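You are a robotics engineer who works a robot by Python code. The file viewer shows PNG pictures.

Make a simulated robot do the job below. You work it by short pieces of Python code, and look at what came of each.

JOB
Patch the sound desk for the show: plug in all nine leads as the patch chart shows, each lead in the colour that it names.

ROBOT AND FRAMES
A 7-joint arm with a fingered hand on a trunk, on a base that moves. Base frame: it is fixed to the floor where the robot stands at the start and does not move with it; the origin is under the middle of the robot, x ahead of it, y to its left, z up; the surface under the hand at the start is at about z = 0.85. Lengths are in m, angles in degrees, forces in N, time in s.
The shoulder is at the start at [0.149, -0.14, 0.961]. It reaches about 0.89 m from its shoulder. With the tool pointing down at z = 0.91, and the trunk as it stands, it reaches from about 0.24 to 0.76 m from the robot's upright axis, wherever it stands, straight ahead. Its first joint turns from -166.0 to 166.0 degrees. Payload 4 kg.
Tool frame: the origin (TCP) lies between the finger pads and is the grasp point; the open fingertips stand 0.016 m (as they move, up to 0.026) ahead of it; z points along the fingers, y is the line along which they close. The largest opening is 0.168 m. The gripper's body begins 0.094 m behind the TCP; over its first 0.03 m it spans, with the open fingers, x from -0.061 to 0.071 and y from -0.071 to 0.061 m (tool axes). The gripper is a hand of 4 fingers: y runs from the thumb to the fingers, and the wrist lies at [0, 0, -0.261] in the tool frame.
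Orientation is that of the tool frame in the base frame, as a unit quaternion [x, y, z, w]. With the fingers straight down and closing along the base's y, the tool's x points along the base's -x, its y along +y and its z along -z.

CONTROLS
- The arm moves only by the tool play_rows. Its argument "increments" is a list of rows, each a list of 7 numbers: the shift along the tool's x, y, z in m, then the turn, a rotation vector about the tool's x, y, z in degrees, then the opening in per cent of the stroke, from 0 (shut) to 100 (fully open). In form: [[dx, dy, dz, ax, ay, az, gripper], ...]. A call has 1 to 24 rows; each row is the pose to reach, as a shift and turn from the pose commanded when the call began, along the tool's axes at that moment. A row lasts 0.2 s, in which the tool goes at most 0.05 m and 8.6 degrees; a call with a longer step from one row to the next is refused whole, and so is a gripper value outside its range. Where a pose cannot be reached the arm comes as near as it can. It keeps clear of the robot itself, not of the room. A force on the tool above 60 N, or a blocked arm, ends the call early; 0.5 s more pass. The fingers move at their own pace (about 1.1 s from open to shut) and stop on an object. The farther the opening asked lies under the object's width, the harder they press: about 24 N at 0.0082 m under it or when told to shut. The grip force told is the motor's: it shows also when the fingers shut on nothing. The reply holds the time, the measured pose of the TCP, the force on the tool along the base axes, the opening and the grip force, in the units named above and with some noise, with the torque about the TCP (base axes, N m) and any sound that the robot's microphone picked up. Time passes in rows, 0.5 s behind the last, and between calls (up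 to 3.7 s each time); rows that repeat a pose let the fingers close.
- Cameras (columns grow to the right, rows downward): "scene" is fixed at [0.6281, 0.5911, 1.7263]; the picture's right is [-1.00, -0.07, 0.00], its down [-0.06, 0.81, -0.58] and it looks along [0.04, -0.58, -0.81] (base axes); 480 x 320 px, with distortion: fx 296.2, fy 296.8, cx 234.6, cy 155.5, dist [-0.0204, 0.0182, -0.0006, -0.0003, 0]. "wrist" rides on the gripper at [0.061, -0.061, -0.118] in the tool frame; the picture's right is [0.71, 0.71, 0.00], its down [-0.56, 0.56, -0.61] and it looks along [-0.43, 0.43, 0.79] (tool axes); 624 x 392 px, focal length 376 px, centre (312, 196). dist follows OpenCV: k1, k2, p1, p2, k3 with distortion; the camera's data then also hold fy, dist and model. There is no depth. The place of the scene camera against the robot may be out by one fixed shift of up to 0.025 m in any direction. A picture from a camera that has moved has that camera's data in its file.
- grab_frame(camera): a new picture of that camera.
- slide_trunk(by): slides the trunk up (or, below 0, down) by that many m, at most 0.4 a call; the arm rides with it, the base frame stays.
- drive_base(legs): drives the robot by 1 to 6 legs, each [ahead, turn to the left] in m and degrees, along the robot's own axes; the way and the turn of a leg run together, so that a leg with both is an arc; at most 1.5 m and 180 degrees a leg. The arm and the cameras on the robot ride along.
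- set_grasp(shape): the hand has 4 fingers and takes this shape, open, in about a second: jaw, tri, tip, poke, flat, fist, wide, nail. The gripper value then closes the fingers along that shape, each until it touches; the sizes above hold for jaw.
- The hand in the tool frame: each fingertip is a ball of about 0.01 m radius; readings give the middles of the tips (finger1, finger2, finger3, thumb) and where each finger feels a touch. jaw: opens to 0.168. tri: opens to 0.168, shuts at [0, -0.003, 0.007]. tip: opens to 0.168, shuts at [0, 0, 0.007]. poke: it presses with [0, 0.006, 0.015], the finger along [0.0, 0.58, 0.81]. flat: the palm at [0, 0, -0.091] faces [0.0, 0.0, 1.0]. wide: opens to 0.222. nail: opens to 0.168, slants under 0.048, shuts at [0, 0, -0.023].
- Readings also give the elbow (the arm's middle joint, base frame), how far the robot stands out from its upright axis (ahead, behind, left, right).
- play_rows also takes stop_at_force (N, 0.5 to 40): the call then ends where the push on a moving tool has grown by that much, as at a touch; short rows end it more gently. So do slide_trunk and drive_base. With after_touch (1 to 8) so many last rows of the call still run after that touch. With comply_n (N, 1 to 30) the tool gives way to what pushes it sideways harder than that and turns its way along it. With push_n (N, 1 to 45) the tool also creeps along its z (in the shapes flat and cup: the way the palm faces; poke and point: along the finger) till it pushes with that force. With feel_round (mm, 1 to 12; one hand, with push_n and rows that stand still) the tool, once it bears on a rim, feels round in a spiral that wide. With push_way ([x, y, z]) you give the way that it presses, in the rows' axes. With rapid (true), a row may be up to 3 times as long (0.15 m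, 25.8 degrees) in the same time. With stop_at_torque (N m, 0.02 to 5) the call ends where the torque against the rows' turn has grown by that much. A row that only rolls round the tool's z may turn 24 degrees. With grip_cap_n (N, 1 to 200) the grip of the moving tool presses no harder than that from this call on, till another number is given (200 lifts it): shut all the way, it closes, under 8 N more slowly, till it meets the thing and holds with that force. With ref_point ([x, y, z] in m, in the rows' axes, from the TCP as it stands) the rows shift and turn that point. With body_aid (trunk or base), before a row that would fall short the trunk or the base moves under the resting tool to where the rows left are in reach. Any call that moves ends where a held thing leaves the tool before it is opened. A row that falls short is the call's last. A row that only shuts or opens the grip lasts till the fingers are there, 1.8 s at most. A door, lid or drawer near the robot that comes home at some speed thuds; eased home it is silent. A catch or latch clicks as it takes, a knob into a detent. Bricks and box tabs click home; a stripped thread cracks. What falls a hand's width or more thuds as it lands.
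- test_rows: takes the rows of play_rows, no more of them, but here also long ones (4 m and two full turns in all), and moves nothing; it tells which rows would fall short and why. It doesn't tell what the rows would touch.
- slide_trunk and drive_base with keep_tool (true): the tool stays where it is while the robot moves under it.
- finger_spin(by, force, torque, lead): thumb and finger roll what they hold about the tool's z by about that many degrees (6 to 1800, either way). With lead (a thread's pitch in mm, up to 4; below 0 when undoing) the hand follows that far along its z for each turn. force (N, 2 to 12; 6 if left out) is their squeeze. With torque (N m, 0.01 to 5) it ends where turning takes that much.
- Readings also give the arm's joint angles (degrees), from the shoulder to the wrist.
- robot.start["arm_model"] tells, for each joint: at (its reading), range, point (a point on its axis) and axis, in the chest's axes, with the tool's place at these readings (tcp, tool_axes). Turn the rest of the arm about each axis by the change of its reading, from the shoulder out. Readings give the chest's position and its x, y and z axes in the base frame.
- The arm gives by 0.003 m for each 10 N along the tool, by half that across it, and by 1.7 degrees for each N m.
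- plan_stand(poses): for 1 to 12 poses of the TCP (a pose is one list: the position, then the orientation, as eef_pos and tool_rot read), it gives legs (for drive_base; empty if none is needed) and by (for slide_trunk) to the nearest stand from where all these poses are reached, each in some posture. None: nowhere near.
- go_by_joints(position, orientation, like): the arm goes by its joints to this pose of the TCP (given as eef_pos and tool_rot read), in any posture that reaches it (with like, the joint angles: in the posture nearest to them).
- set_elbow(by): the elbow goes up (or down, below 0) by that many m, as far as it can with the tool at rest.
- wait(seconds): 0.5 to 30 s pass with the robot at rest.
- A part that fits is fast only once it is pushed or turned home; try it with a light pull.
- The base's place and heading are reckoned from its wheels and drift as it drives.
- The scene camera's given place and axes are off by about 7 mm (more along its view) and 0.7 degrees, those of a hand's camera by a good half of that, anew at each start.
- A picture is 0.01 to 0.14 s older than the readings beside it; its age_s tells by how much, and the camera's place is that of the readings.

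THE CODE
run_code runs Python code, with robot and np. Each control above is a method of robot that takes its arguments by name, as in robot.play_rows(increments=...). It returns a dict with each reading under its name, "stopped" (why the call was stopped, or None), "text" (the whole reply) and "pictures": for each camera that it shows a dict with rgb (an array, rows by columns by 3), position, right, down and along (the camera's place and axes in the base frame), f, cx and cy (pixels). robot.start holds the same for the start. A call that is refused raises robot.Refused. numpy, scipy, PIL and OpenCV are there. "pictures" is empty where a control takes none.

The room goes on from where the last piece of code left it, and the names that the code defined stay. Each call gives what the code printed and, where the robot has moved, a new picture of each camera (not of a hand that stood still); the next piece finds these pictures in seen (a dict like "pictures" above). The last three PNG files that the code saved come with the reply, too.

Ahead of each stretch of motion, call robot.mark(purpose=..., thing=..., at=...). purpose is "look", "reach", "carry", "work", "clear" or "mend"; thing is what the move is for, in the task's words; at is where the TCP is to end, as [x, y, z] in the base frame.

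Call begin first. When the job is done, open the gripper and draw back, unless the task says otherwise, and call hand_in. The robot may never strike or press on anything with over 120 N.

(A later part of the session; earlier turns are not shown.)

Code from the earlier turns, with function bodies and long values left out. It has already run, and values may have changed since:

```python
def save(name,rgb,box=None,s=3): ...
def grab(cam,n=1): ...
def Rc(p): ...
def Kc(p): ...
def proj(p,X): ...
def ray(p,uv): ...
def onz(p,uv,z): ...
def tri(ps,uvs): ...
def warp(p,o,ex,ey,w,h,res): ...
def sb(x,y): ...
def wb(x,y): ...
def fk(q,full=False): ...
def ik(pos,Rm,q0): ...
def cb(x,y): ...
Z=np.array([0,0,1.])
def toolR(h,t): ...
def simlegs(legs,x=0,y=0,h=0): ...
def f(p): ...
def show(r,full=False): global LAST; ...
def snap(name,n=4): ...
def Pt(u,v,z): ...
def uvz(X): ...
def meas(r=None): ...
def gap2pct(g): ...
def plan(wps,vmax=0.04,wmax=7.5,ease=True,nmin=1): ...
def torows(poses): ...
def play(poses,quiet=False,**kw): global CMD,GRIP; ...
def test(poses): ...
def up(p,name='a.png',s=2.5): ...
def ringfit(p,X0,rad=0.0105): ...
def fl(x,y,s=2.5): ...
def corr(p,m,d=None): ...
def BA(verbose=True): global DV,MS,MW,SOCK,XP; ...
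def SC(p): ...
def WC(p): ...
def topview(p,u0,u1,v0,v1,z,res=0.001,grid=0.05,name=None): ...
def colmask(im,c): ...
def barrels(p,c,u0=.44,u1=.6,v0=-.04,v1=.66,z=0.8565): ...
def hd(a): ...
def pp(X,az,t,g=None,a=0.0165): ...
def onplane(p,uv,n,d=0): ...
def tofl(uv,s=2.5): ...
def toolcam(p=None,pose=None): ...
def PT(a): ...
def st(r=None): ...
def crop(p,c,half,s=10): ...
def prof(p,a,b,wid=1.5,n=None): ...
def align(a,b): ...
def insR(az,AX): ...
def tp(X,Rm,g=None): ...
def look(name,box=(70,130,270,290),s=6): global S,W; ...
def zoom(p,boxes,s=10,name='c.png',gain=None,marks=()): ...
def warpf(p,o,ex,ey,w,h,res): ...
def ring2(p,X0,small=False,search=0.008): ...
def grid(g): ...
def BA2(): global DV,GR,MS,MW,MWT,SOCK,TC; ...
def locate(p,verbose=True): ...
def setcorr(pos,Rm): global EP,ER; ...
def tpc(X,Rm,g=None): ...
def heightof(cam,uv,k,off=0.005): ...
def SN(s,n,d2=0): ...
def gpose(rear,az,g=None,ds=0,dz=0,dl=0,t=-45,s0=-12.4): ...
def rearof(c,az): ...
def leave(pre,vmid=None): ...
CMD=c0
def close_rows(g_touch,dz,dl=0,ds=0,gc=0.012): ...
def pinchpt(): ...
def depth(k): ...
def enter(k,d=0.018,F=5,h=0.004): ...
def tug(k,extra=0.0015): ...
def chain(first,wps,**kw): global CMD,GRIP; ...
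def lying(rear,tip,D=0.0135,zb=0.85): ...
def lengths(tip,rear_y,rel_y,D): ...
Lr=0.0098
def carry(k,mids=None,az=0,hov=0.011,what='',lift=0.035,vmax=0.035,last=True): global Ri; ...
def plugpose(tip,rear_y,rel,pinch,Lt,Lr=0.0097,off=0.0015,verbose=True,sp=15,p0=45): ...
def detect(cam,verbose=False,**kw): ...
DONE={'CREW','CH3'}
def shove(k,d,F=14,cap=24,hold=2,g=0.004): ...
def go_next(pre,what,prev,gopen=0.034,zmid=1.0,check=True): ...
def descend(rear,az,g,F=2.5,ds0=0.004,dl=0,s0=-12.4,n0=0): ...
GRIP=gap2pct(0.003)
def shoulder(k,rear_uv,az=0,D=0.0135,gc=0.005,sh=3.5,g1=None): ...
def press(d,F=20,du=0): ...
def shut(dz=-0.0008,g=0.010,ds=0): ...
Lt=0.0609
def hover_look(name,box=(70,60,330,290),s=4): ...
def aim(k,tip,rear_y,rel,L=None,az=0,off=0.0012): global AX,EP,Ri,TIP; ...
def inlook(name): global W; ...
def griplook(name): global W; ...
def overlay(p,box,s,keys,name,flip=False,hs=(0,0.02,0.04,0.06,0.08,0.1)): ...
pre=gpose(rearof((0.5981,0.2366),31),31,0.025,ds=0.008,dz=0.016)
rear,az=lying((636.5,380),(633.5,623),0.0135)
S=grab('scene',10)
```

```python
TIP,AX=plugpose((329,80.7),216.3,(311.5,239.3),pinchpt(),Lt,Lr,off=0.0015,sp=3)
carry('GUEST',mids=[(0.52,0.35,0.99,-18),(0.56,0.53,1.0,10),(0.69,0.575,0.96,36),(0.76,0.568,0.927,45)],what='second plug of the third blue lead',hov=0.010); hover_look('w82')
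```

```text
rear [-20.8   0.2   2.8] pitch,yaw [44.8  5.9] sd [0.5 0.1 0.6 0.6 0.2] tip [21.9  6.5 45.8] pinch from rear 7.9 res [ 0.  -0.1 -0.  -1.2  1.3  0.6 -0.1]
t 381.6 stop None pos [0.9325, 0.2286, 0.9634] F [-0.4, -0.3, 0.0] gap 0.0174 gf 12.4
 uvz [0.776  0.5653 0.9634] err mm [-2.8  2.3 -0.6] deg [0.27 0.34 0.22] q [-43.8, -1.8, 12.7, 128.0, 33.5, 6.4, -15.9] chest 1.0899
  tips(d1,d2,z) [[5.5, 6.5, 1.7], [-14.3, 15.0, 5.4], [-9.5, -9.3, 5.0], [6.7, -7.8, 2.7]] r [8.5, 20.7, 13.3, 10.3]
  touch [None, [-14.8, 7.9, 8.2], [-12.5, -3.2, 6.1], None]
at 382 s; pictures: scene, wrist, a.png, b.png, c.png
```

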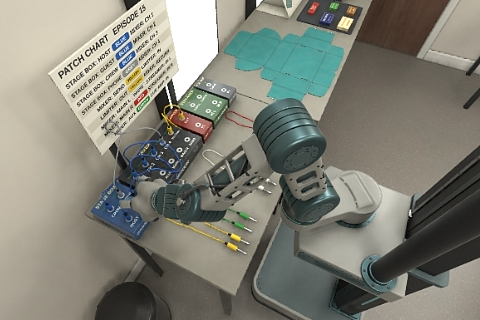

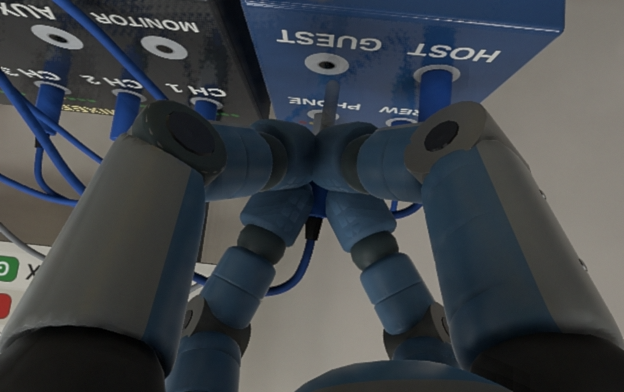

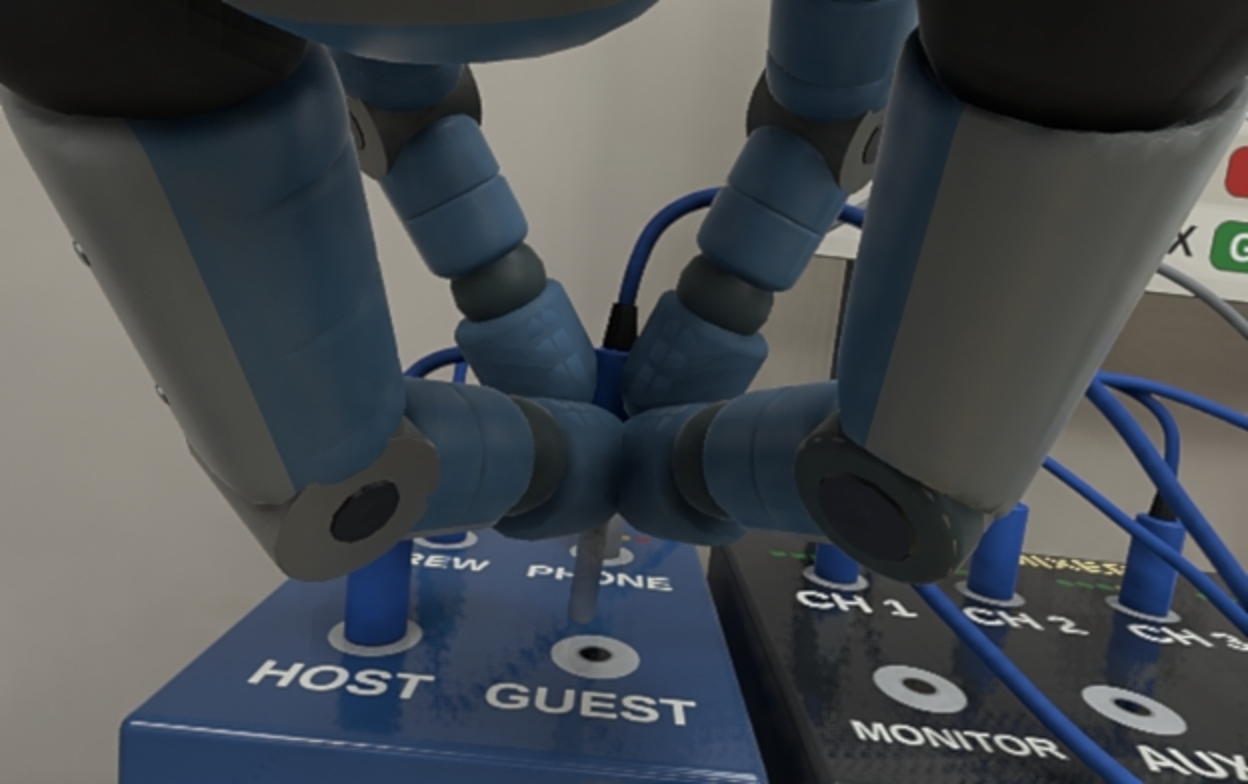

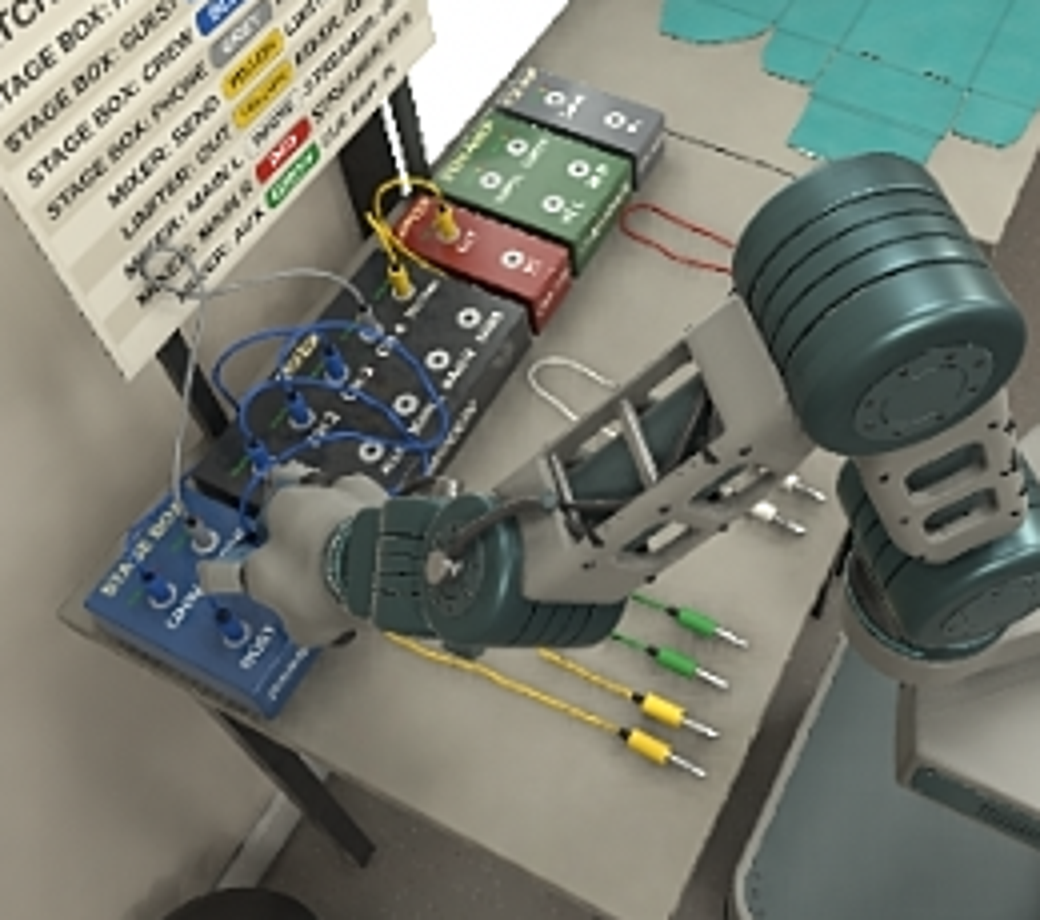

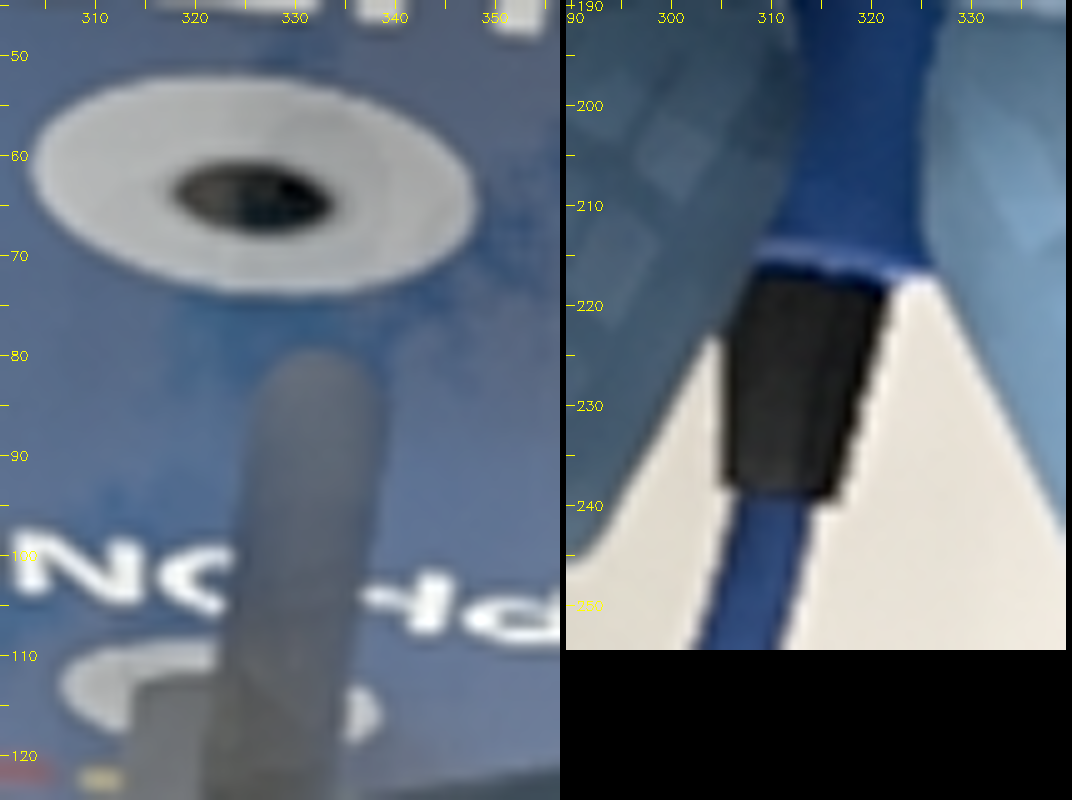

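```python
aim('GUEST',(332.3,79.2),216.3,(311,238.8)); enter('GUEST',d=0.013,F=5); inlook('w83')
```

```text
rear [-20.6   0.2   2.9] pitch,yaw [46.3  7.2] sd [0.5 0.1 0.6 0.7 0.2] tip [23.   7.9 44.7] pinch from rear 8.1 res [ 0.  -0.2 -0.1 -1.4  1.6  0.8  0.1]
 seen ['GUEST', 'MON', 'AUX'] d [-0.35 -0.49  0.92  0.01 -0.04  0.03] res 0.07 true-CMD mm [-3.4  2.  -0.2] deg [0.37 0.33 0.31]
tip-socket [-5.3  3.6  9.6] axis [-0.0334  0.0264 -0.9991]
t 384.4 stop None pos [0.9358, 0.2243, 0.9412] F [-1.6, -0.1, 4.0] gap 0.0174 gf 12.0
 uvz [0.7807 0.5626 0.9412] err mm [-1.8  1.   0.2] deg [-0.11 -0.15  0.04] q [-44.8, -1.9, 18.5, 128.9, 36.5, 0.1, -12.2] chest 1.09
  tips(d1,d2,z) [[5.5, 6.5, 1.7], [-14.3, 15.0, 5.4], [-9.5, -9.3, 5.0], [6.7, -7.8, 2.7]] r [8.5, 20.7, 13.3, 10.3]
  touch [None, [-15.1, 7.8, 7.7], [-12.5, -4.6, 6.9], None]
depth 12.4
at 385 s; pictures: scene, wrist, c.png
```

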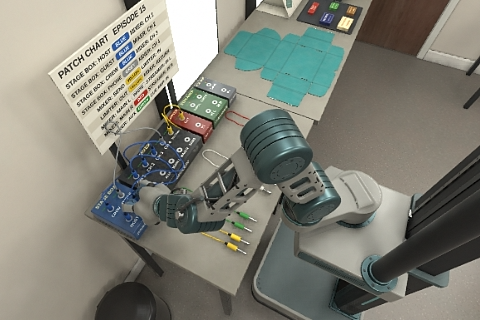

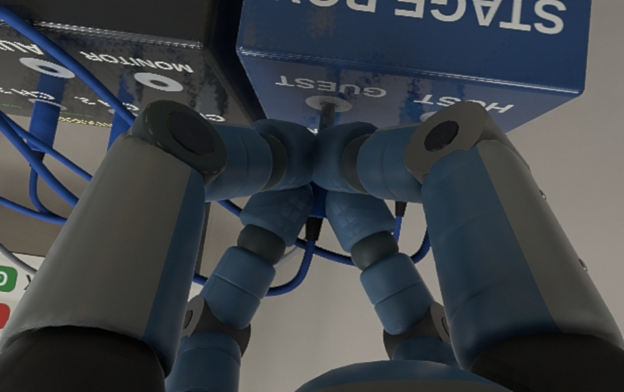

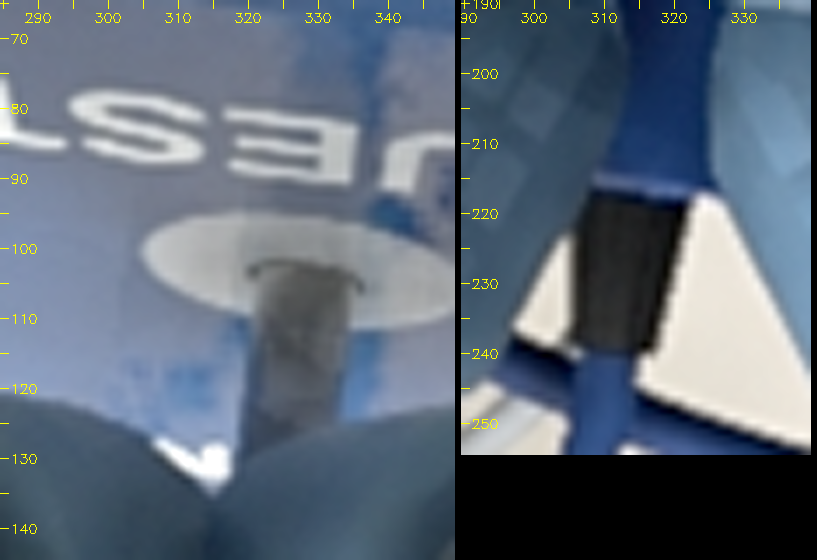

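```python
shove('GUEST',0.026,F=18,hold=1)
```

```text
t 393.7 stop None pos [0.9356, 0.2239, 0.9219] F [-4.8, -2.0, 15.7] gap 0.0174 gf 24.3
 uvz [0.7807 0.5622 0.9219] err mm [-1.9  0.6  6.9] deg [-0.27 -0.93 -0.05] q [-45.2, -1.8, 22.8, 129.3, 37.2, -4.0, -9.0] chest 1.0903
  tips(d1,d2,z) [[5.6, 5.0, 2.2], [-13.1, 12.7, 5.2], [-9.3, -9.5, 3.7], [6.2, -6.3, 2.6]] r [7.5, 18.2, 13.3, 8.8]
  touch [None, [-14.7, 7.8, 6.3], [-11.3, -4.5, 6.6], None]
   heard snap
depth 31.5
at 394 s; pictures: scene, wrist
```

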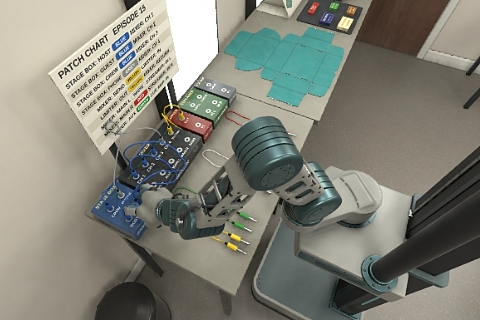

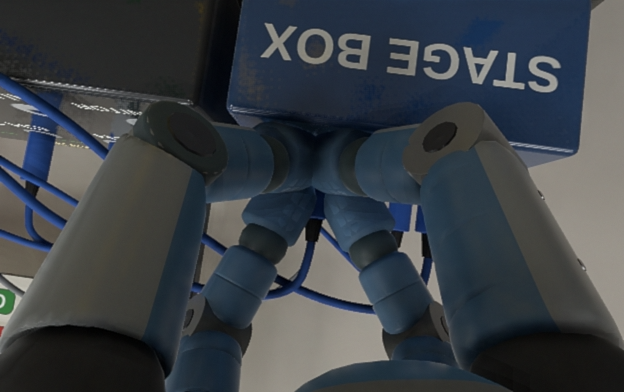

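```python
tug('GUEST',0.004)
ok=LAST['wrist_force'][2]<-1.5 and depth('GUEST')>28.5
print(ok)
S=grab('scene',8); b=barrels(SC(S),'yellow',u1=.6); print(b)
if ok:
    DONE.add('GUEST')
    pre=gpose(rearof((0.4995,0.509),0),0,0.034,ds=0.022,dz=0.016)
    go_next(pre,'first plug of the second yellow lead','STAGE BOX GUEST'); look('w84',(70,60,330,290),4)
```

```text
t 394.4 stop None pos [0.9353, 0.2239, 0.9236] F [-2.5, -1.0, -5.3] gap 0.0173 gf 24.0
 uvz [0.7804 0.5621 0.9236] err mm [-2.2  0.5 -2.8] deg [-0.04  0.22  0.06] q [-44.8, -1.9, 21.6, 129.1, 36.4, -2.2, -10.4] chest 1.0897
  tips(d1,d2,z) [[5.6, 5.0, 2.2], [-13.1, 12.7, 5.2], [-9.3, -9.5, 3.7], [6.3, -6.6, 3.5]] r [7.5, 18.2, 13.3, 9.1]
  touch [None, [-13.6, 7.1, 7.1], [-11.2, -4.5, 7.9], None]
depth 30.1
True
[([0.4967, 0.5375], -0.7, [30.4, 16.4]), ([0.4997, 0.5094], -0.7, [30.4, 16.4])]
t 400.8 stop None pos [0.6779, 0.2711, 0.8961] F [-0.1, -0.3, 0.6] gap 0.0346 gf 0.0
 uvz [0.5243 0.5081 0.8961] err mm [ 0.  -0.9  2.5] deg [-0.15  0.24  0.19] q [-31.2, 16.1, 34.1, 113.4, -38.8, 73.2, 3.4] chest 1.0901
  tips(d1,d2,z) [[19.0, 19.7, 7.2], [-19.2, 19.2, 7.0], [-18.9, -19.9, 7.1], [18.7, -19.2, 6.3]] r [27.4, 27.1, 27.4, 26.8]
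at 401 s; pictures: scene, wrist, a.png, b.png
```

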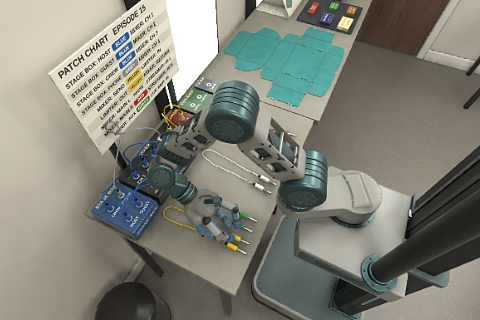

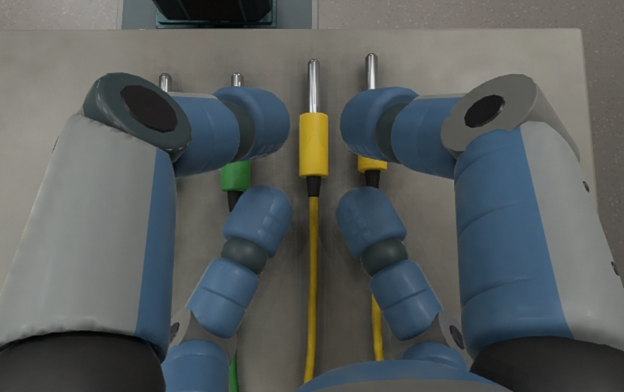

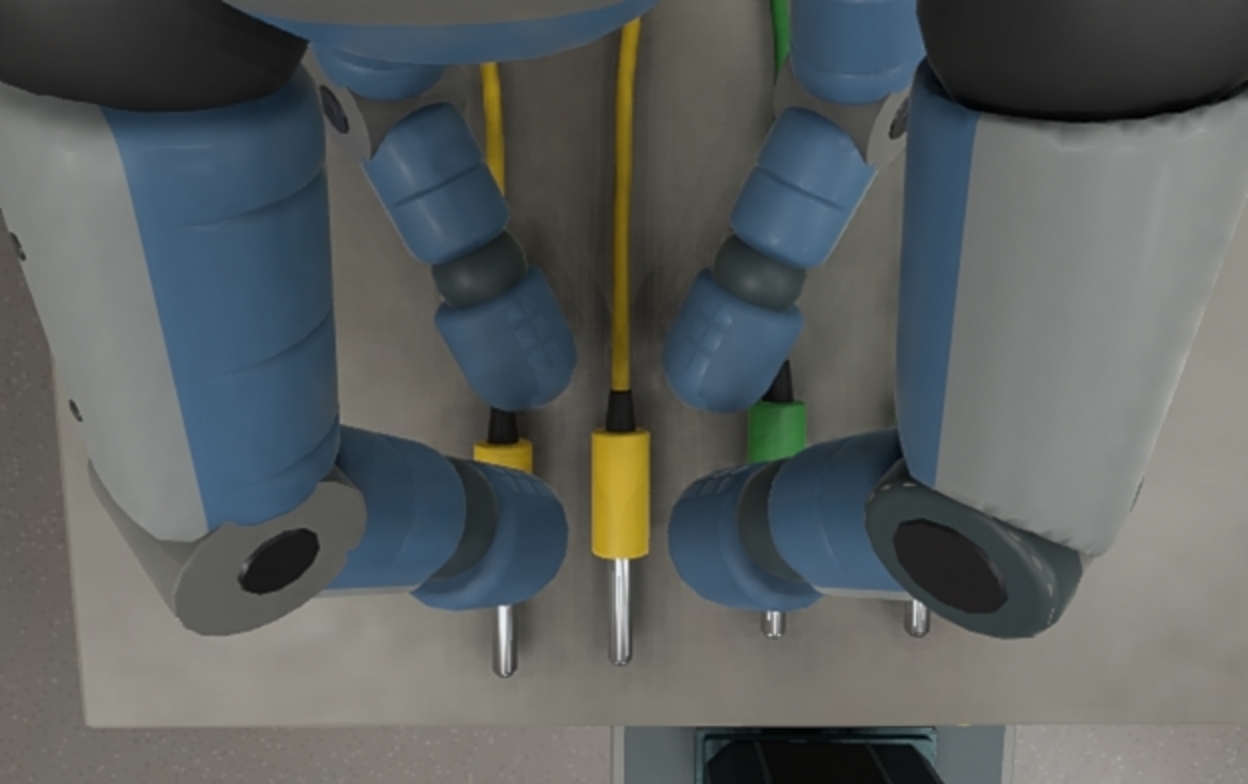

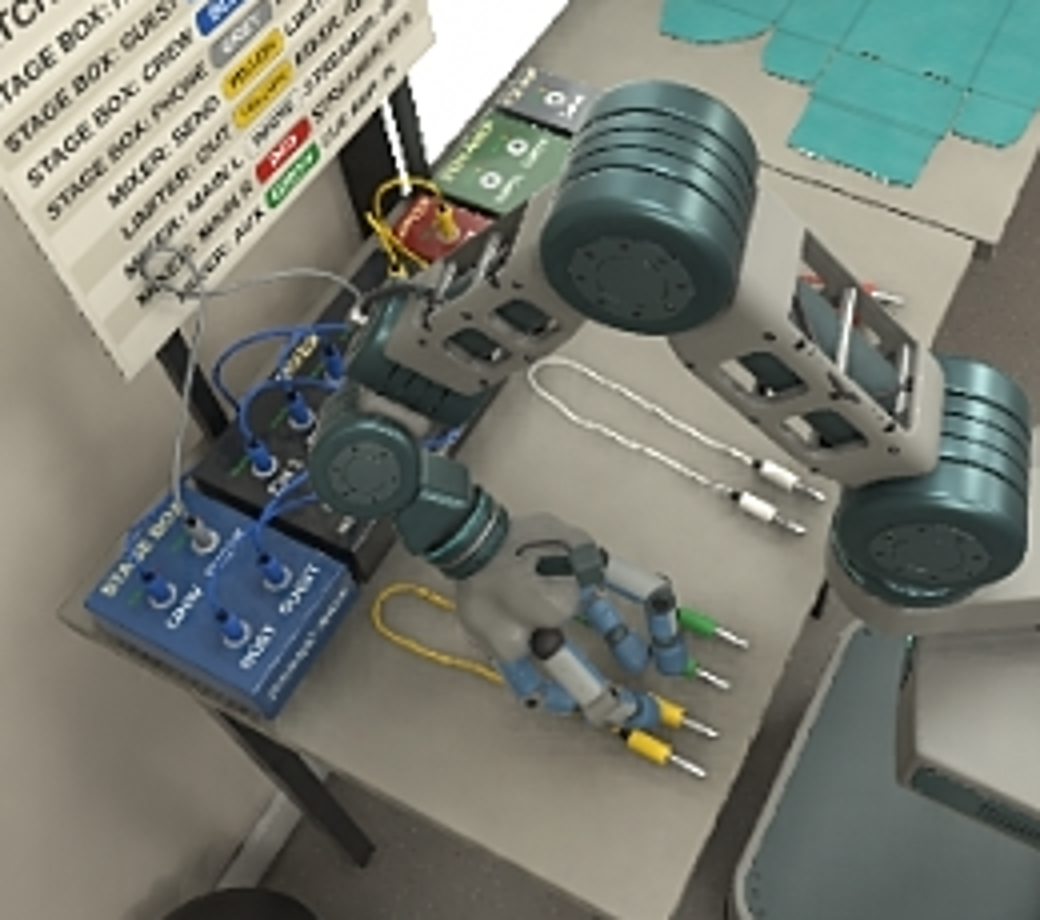

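```python
rear,az=lying((621,431),(620.5,665),0.014)
def rear_in(rear,az,side,g=0.026,gw=0.034,s0=-13.4):
    dl=-0.0015*side
    w=[gpose(rear,az,gw,ds=0.017,dz=0.005,dl=dl,s0=s0),gpose(rear,az,gw,ds=0.010,dz=0.003,dl=dl,s0=s0),gpose(rear,az,gw,ds=0.002,dz=0.003,dl=dl*0.6,s0=s0)]
    ps=plan(w,vmax=0.005,ease=False)
    e=gpose(rear,az,g,ds=0.0005,dz=0.003,s0=s0)
    ps+=[e]*2
    play(ps); st()
rear_in(rear,az,+1); W=snap('w85'); up(W,s=2)
```

```text
rear [0.5169 0.5087] az 0.2 len 0.0605
t 402.9 stop None pos [0.6596, 0.2809, 0.88] F [0.4, -0.4, 1.0] gap 0.0253 gf 0.1
 uvz [0.5037 0.5102 0.88  ] err mm [-0.3  1.5 -0.6] deg [-0.3   0.01 -0.05] q [-30.9, 13.7, 33.1, 118.9, -33.9, 68.4, -0.6] chest 1.0901
  tips(d1,d2,z) [[13.6, 13.9, 6.2], [-13.8, 14.6, 5.4], [-14.4, -13.4, 6.3], [14.7, -14.8, 6.5]] r [19.4, 20.1, 19.7, 20.9]
at 403 s; pictures: scene, wrist, a.png
```

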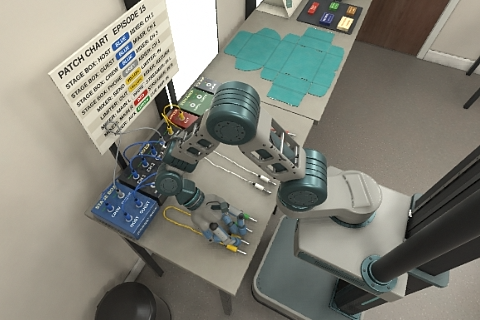

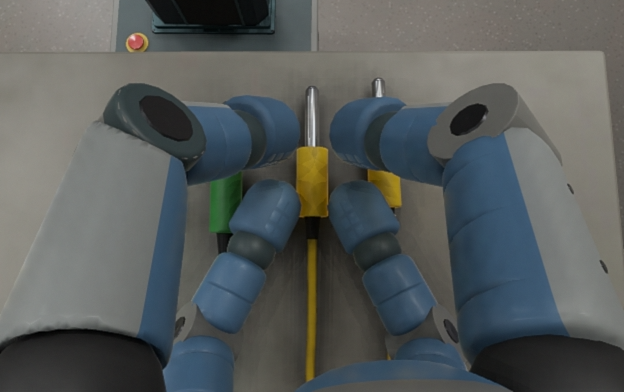

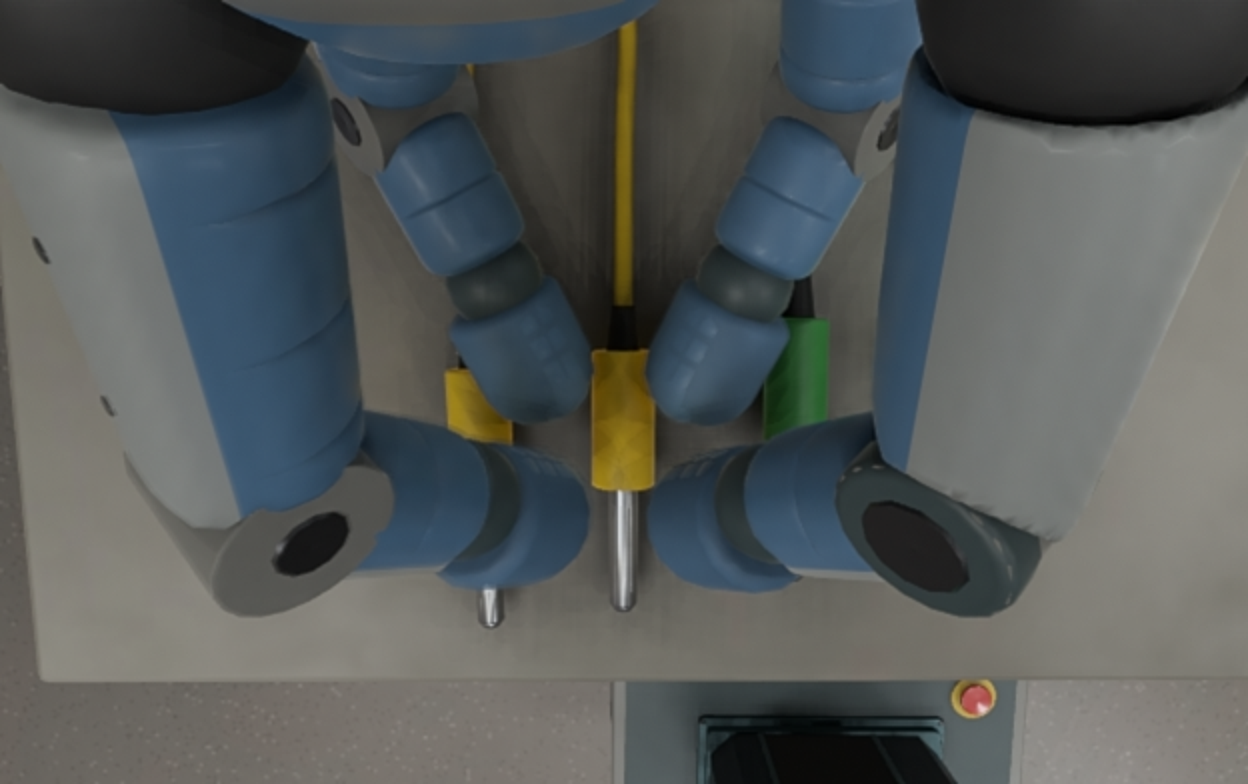

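```python
def touchdown(dl=0,ds=0,n=4,F=2.5):
    p0,R0=CMD[0].copy(),CMD[1]; h=-R0[:,2].copy(); h[2]=0; h/=np.linalg.norm(h); l=np.cross(Z,h)
    play([(p0+dl*l+ds*h-0.0018*i*Z,R0,GRIP) for i in range(1,n+1)],stop_at_force=F); st()
touchdown(dl=-0.0007,ds=-0.0005); griplook('w86')
```

```text
t 404.5 stop stopped in row 4: the force on the tool changed by as much as was asked; the commanded pose now lies on the row's line, as far along as the tool got pos [0.6573, 0.2789, 0.8773] F [-0.1, -0.8, 1.0] gap 0.0258 gf 0.0
stopped in row 4: the force on the tool changed by as much as was asked; the commanded pose now lies on the row's line, as far along as the tool got
 uvz [0.5023 0.5075 0.8773] err mm [0. 0. 0.] deg [0. 0. 0.] q [-30.5, 13.2, 33.7, 119.2, -32.9, 67.6, -1.7] chest 1.0901
  tips(d1,d2,z) [[15.1, 15.7, 6.4], [-15.7, 16.0, 7.5], [-15.3, -15.1, 6.8], [16.1, -16.3, 7.6]] r [21.8, 22.4, 21.5, 22.9]
  touch [None, [-19.1, 10.5, 14.9], [-19.9, -10.7, 16.2], None]
   stopped in row 4 the force on the tool changed by as much as was asked; the commanded pose now lies on the row's line, as far along as the tool got
at 405 s; pictures: scene, wrist, c.png
```

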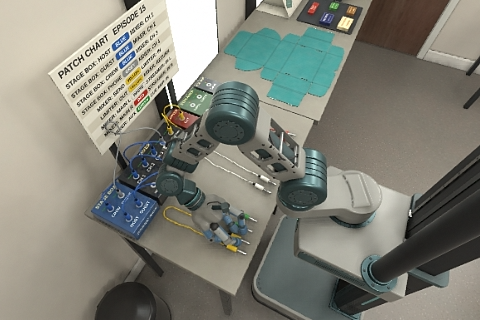

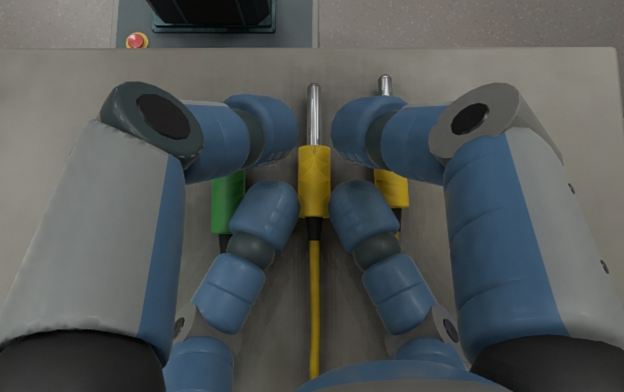

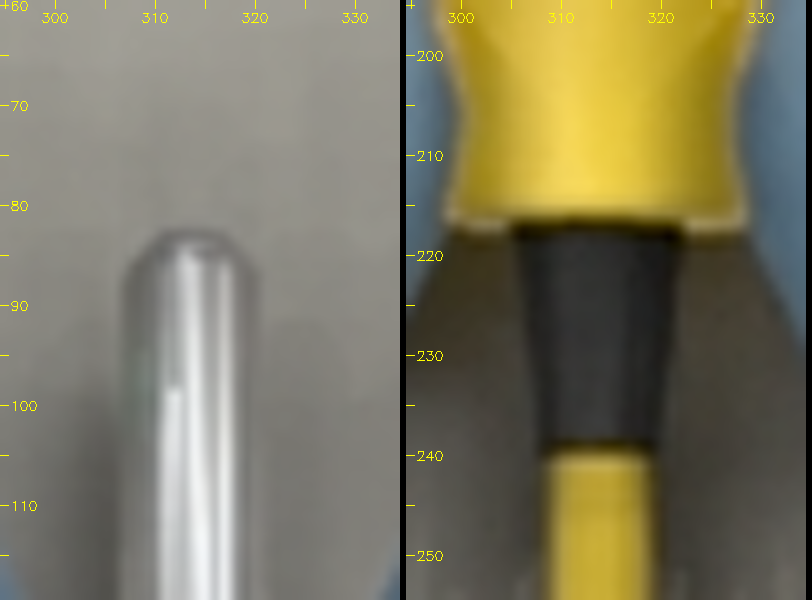

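```python
shut(dz=-0.001); griplook('w87')
S=grab('scene',10); overlay(SC(S),(110,90,250,220),7,['SEND','LIN','AUX','MAINL','MAINR'],'a.png')
```

```text
t 410.3 stop None pos [0.6574, 0.279, 0.8771] F [0.1, 0.3, 0.2] gap 0.0176 gf 11.4
 uvz [0.5024 0.5076 0.8771] err mm [0.1 0.1 0.8] deg [-0.01 -0.16 -0.12] q [-30.5, 13.2, 33.7, 119.2, -32.8, 67.6, -1.7] chest 1.0901
  tips(d1,d2,z) [[7.1, 7.5, 2.1], [-12.9, 12.0, 6.4], [-12.8, -13.1, 6.1], [6.8, -6.5, 2.8]] r [10.3, 17.6, 18.3, 9.4]
  touch [None, [-13.4, 6.6, 7.5], [-14.3, -6.6, 7.2], None]
   mean force [0.07, 0.0, -0.09]
at 411 s; pictures: scene, wrist, c.png, a.png
```

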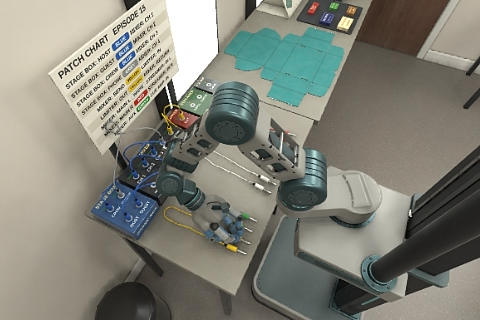

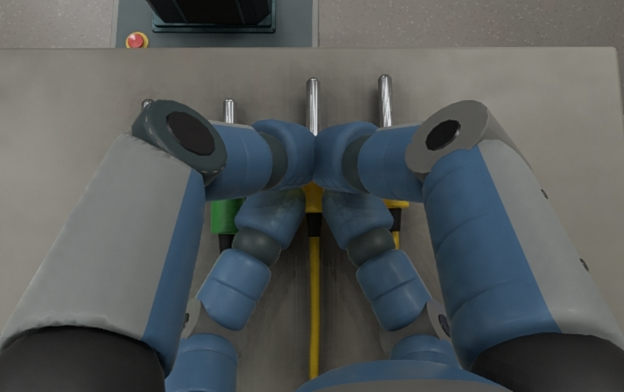

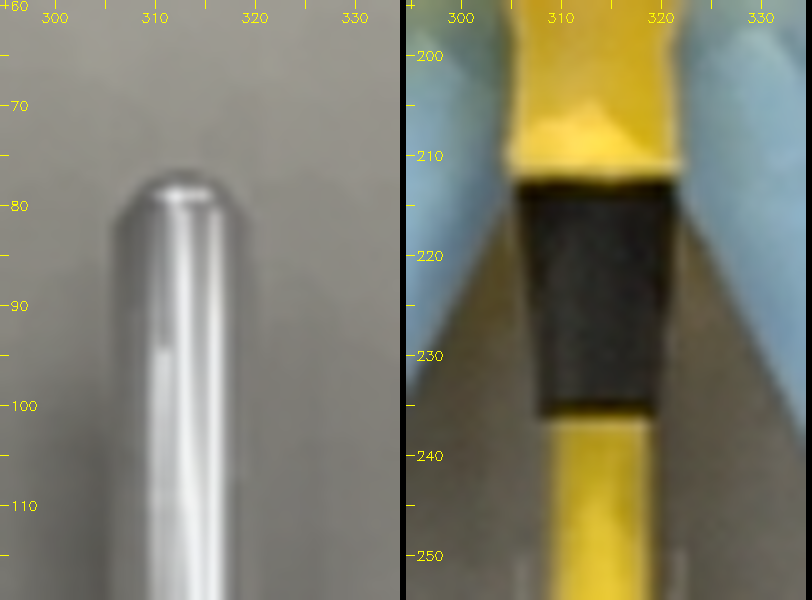

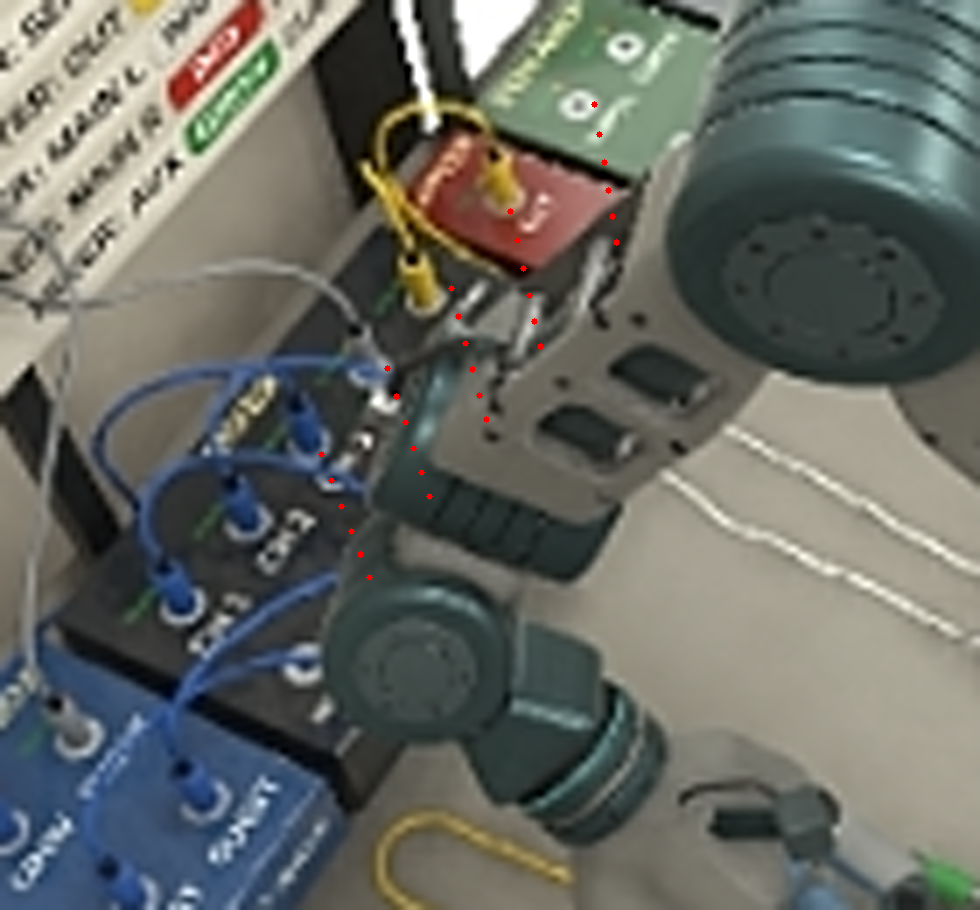

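```python
TIP,AX=plugpose((312.7,76.5),212.2,(313.6,236),pinchpt(),Lt,Lr,off=0.0015,sp=3)
carry('SEND',mids=[(0.56,0.44,0.965,-6),(0.715,0.32,0.955,35)],what='first plug of the second yellow lead',hov=0.010); hover_look('w88')
```

```text
rear [-19.6  -0.    3.9] pitch,yaw [44.8 -0.7] sd [0.5 0.1 0.6 0.6 0.2] tip [23.3 -0.7 47.1] pinch from rear 6.6 res [-0.  -0.1  0.  -0.4  0.5  0.2 -0.1]
t 417.2 stop None pos [0.8369, -0.0285, 0.9639] F [-0.5, -0.3, -0.6] gap 0.0174 gf 11.8
 uvz [0.7851 0.2912 0.9639] err mm [ 3.6  1.6 -1.6] deg [ 0.26 -0.17  0.11] q [-35.2, 63.9, 1.9, 140.8, -20.5, -3.3, -67.0] chest 1.0899
  tips(d1,d2,z) [[7.1, 7.5, 2.1], [-12.9, 12.0, 6.4], [-12.8, -13.1, 6.1], [6.8, -6.5, 2.8]] r [10.3, 17.6, 18.3, 9.4]
  touch [None, [-14.8, 5.5, 8.2], [-14.1, -6.6, 8.4], None]
at 418 s; pictures: scene, wrist, a.png, b.png, c.png
```

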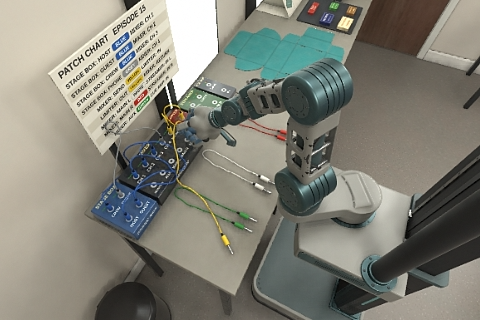

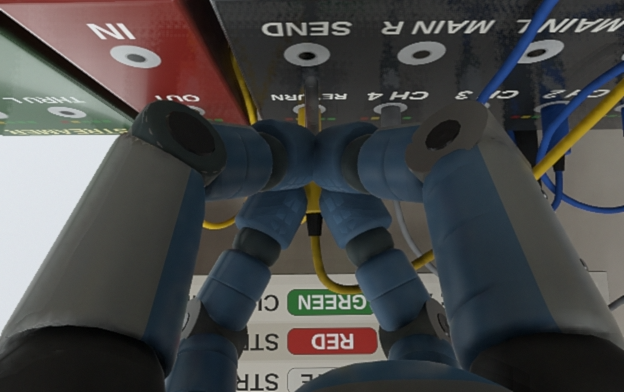

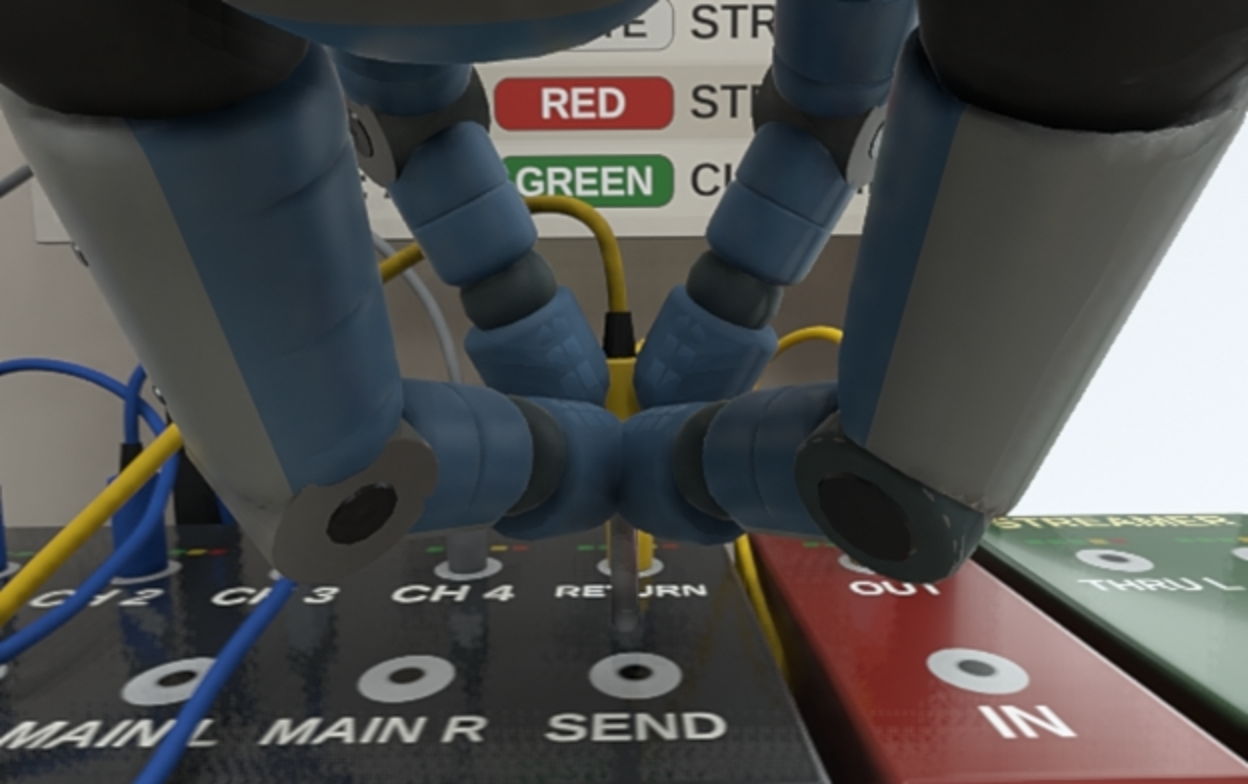

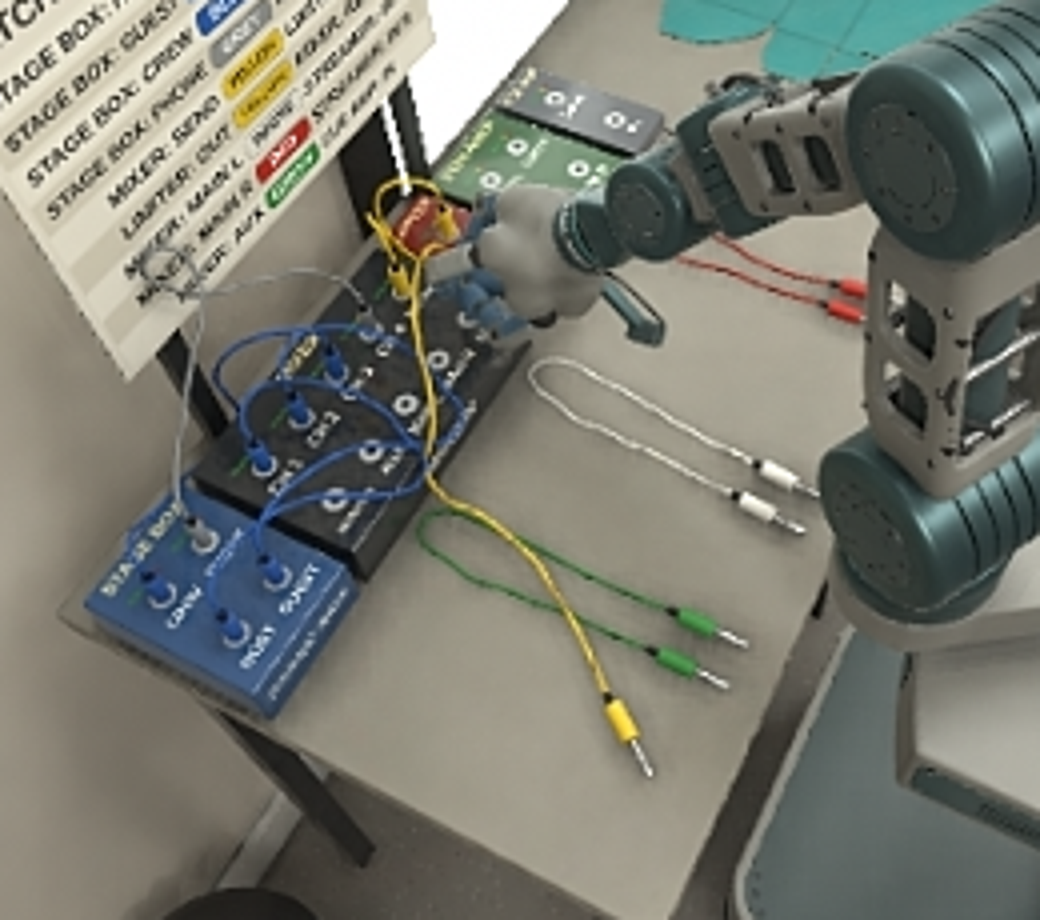

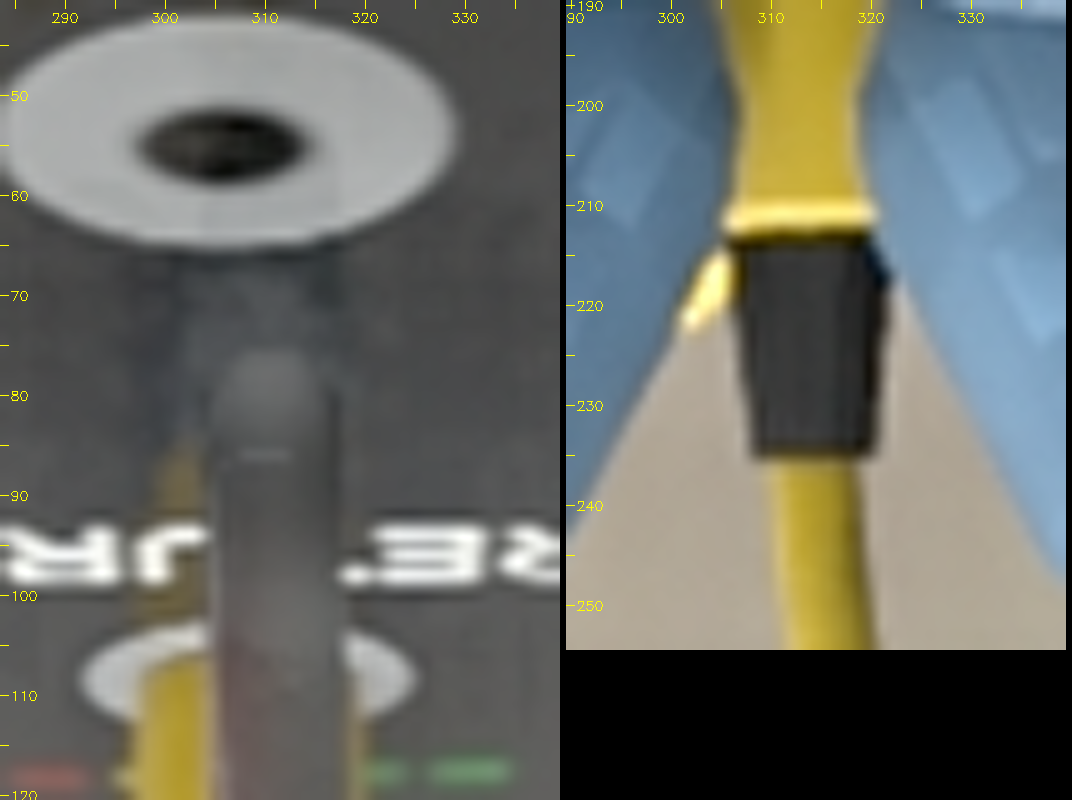

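```python
aim('SEND',(310.6,75.3),212.4,(314.4,235.2)); enter('SEND',d=0.013,F=5); inlook('w89')
```

```text
rear [-20.3   0.1   5. ] pitch,yaw [46.6 -1.7] sd [0.5 0.1 0.6 0.7 0.2] tip [23.9 -1.7 46.8] pinch from rear 6.6 res [-0.  -0.1  0.  -1.1  1.2  0.6  0.1]
 seen ['MAINR', 'SEND', 'SOL'] d [ 0.33  0.23  0.49  0.04 -0.1   0.05] res 0.06 true-CMD mm [ 3.3  2.7 -1.3] deg [ 0.21 -0.17  0.2 ]
tip-socket [2.7 2.  8.4] axis [-0.0305 -0.0136 -0.9994]
t 420.2 stop None pos [0.8292, -0.0264, 0.9437] F [-0.2, 0.0, -0.3] gap 0.0113 gf 0.0
 uvz [0.7772 0.2902 0.9437] err mm [-0.1  2.   0.2] deg [0.18 0.14 0.34] q [-45.7, 80.2, 10.4, 137.5, -25.5, -7.3, -73.0] chest 1.0888
  tips(d1,d2,z) [[8.1, 8.8, 5.0], [-8.8, 8.8, 4.9], [-8.3, -8.7, 4.9], [10.3, -8.6, 5.3]] r [12.0, 12.4, 12.0, 13.4]
depth 11.6
at 420 s; pictures: scene, wrist, c.png
```

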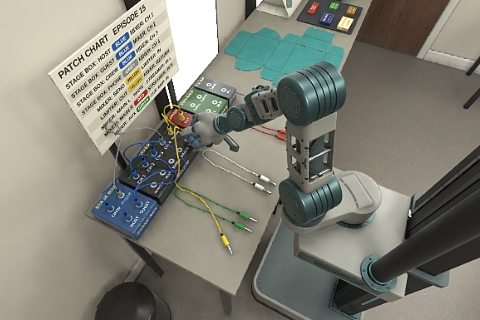

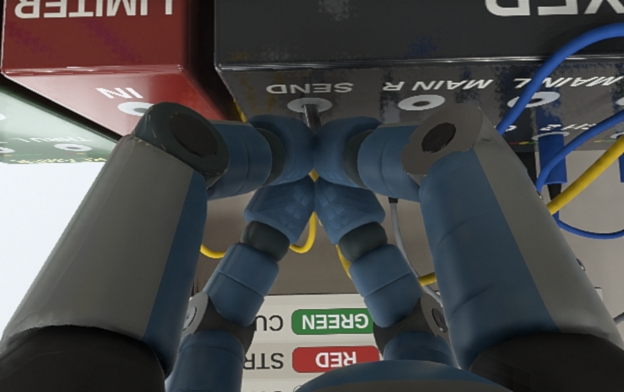

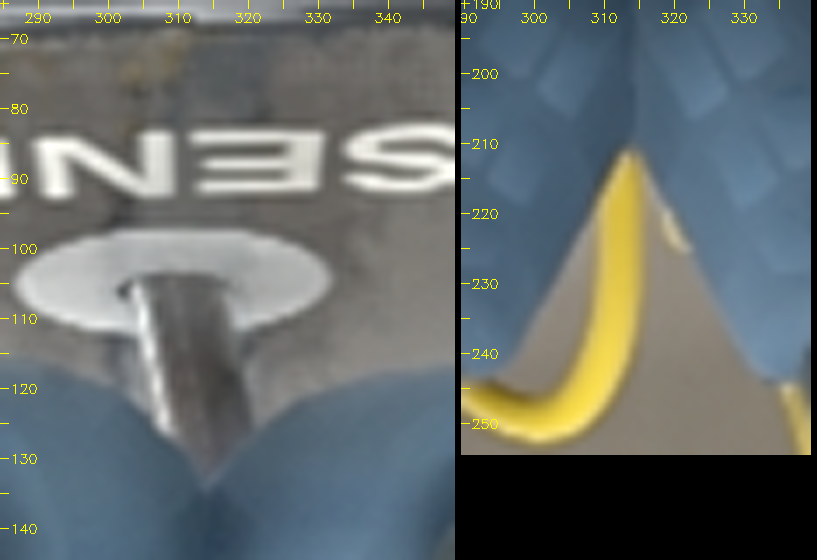

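```python
print(LAST['text'][:1500])
S=grab('scene',16); overlay(SC(S),(160,100,220,160),16,['SEND'],'a.png',hs=(0,0.01,0.02,0.03,0.04,0.05,0.06,0.07))
W=snap('w90',8)
save('b.png',W['rgb'][::-1,::-1],(200,100,424,330),4)
```

```text
clock: 420.2
eef_pos: [0.8292, -0.0264, 0.9437]
tool_rot: [0.513, 0.763, 0.09, 0.383]
wrist_force: [-0.2, 0.0, -0.3]
ft_torque: [0.01, 0.01, -0.02]
finger_gap: 0.0113
finger_force: 0.0
shape: jaw
fingertips: [[0.012, 0.0005, 0.005], [0.0, 0.0124, 0.0049], [-0.012, -0.0003, 0.0049], [0.0012, -0.0133, 0.0053]]
joint angles: [-45.7, 80.2, 10.4, 137.5, -25.5, -7.3, -73.0]
elbow: [0.5274, 0.1709, 1.3438]
joints allow a turn about the tool's z of: [240.0, -100.0]
trunk travel left (down, up): [-0.575, 0.015]
robot x, y, heading: [0.2758, 0.196, -22.4]
stands out: [0.623, 0.255, 0.267, 0.267]
chest position: [0.2753, 0.1985, 1.0888]
chest axes: [[0.9256, -0.3785, 0.0], [0.3785, 0.9256, -0.0002], [0.0001, 0.0002, 1.0]]
at 420 s; pictures: a.png, b.png
```

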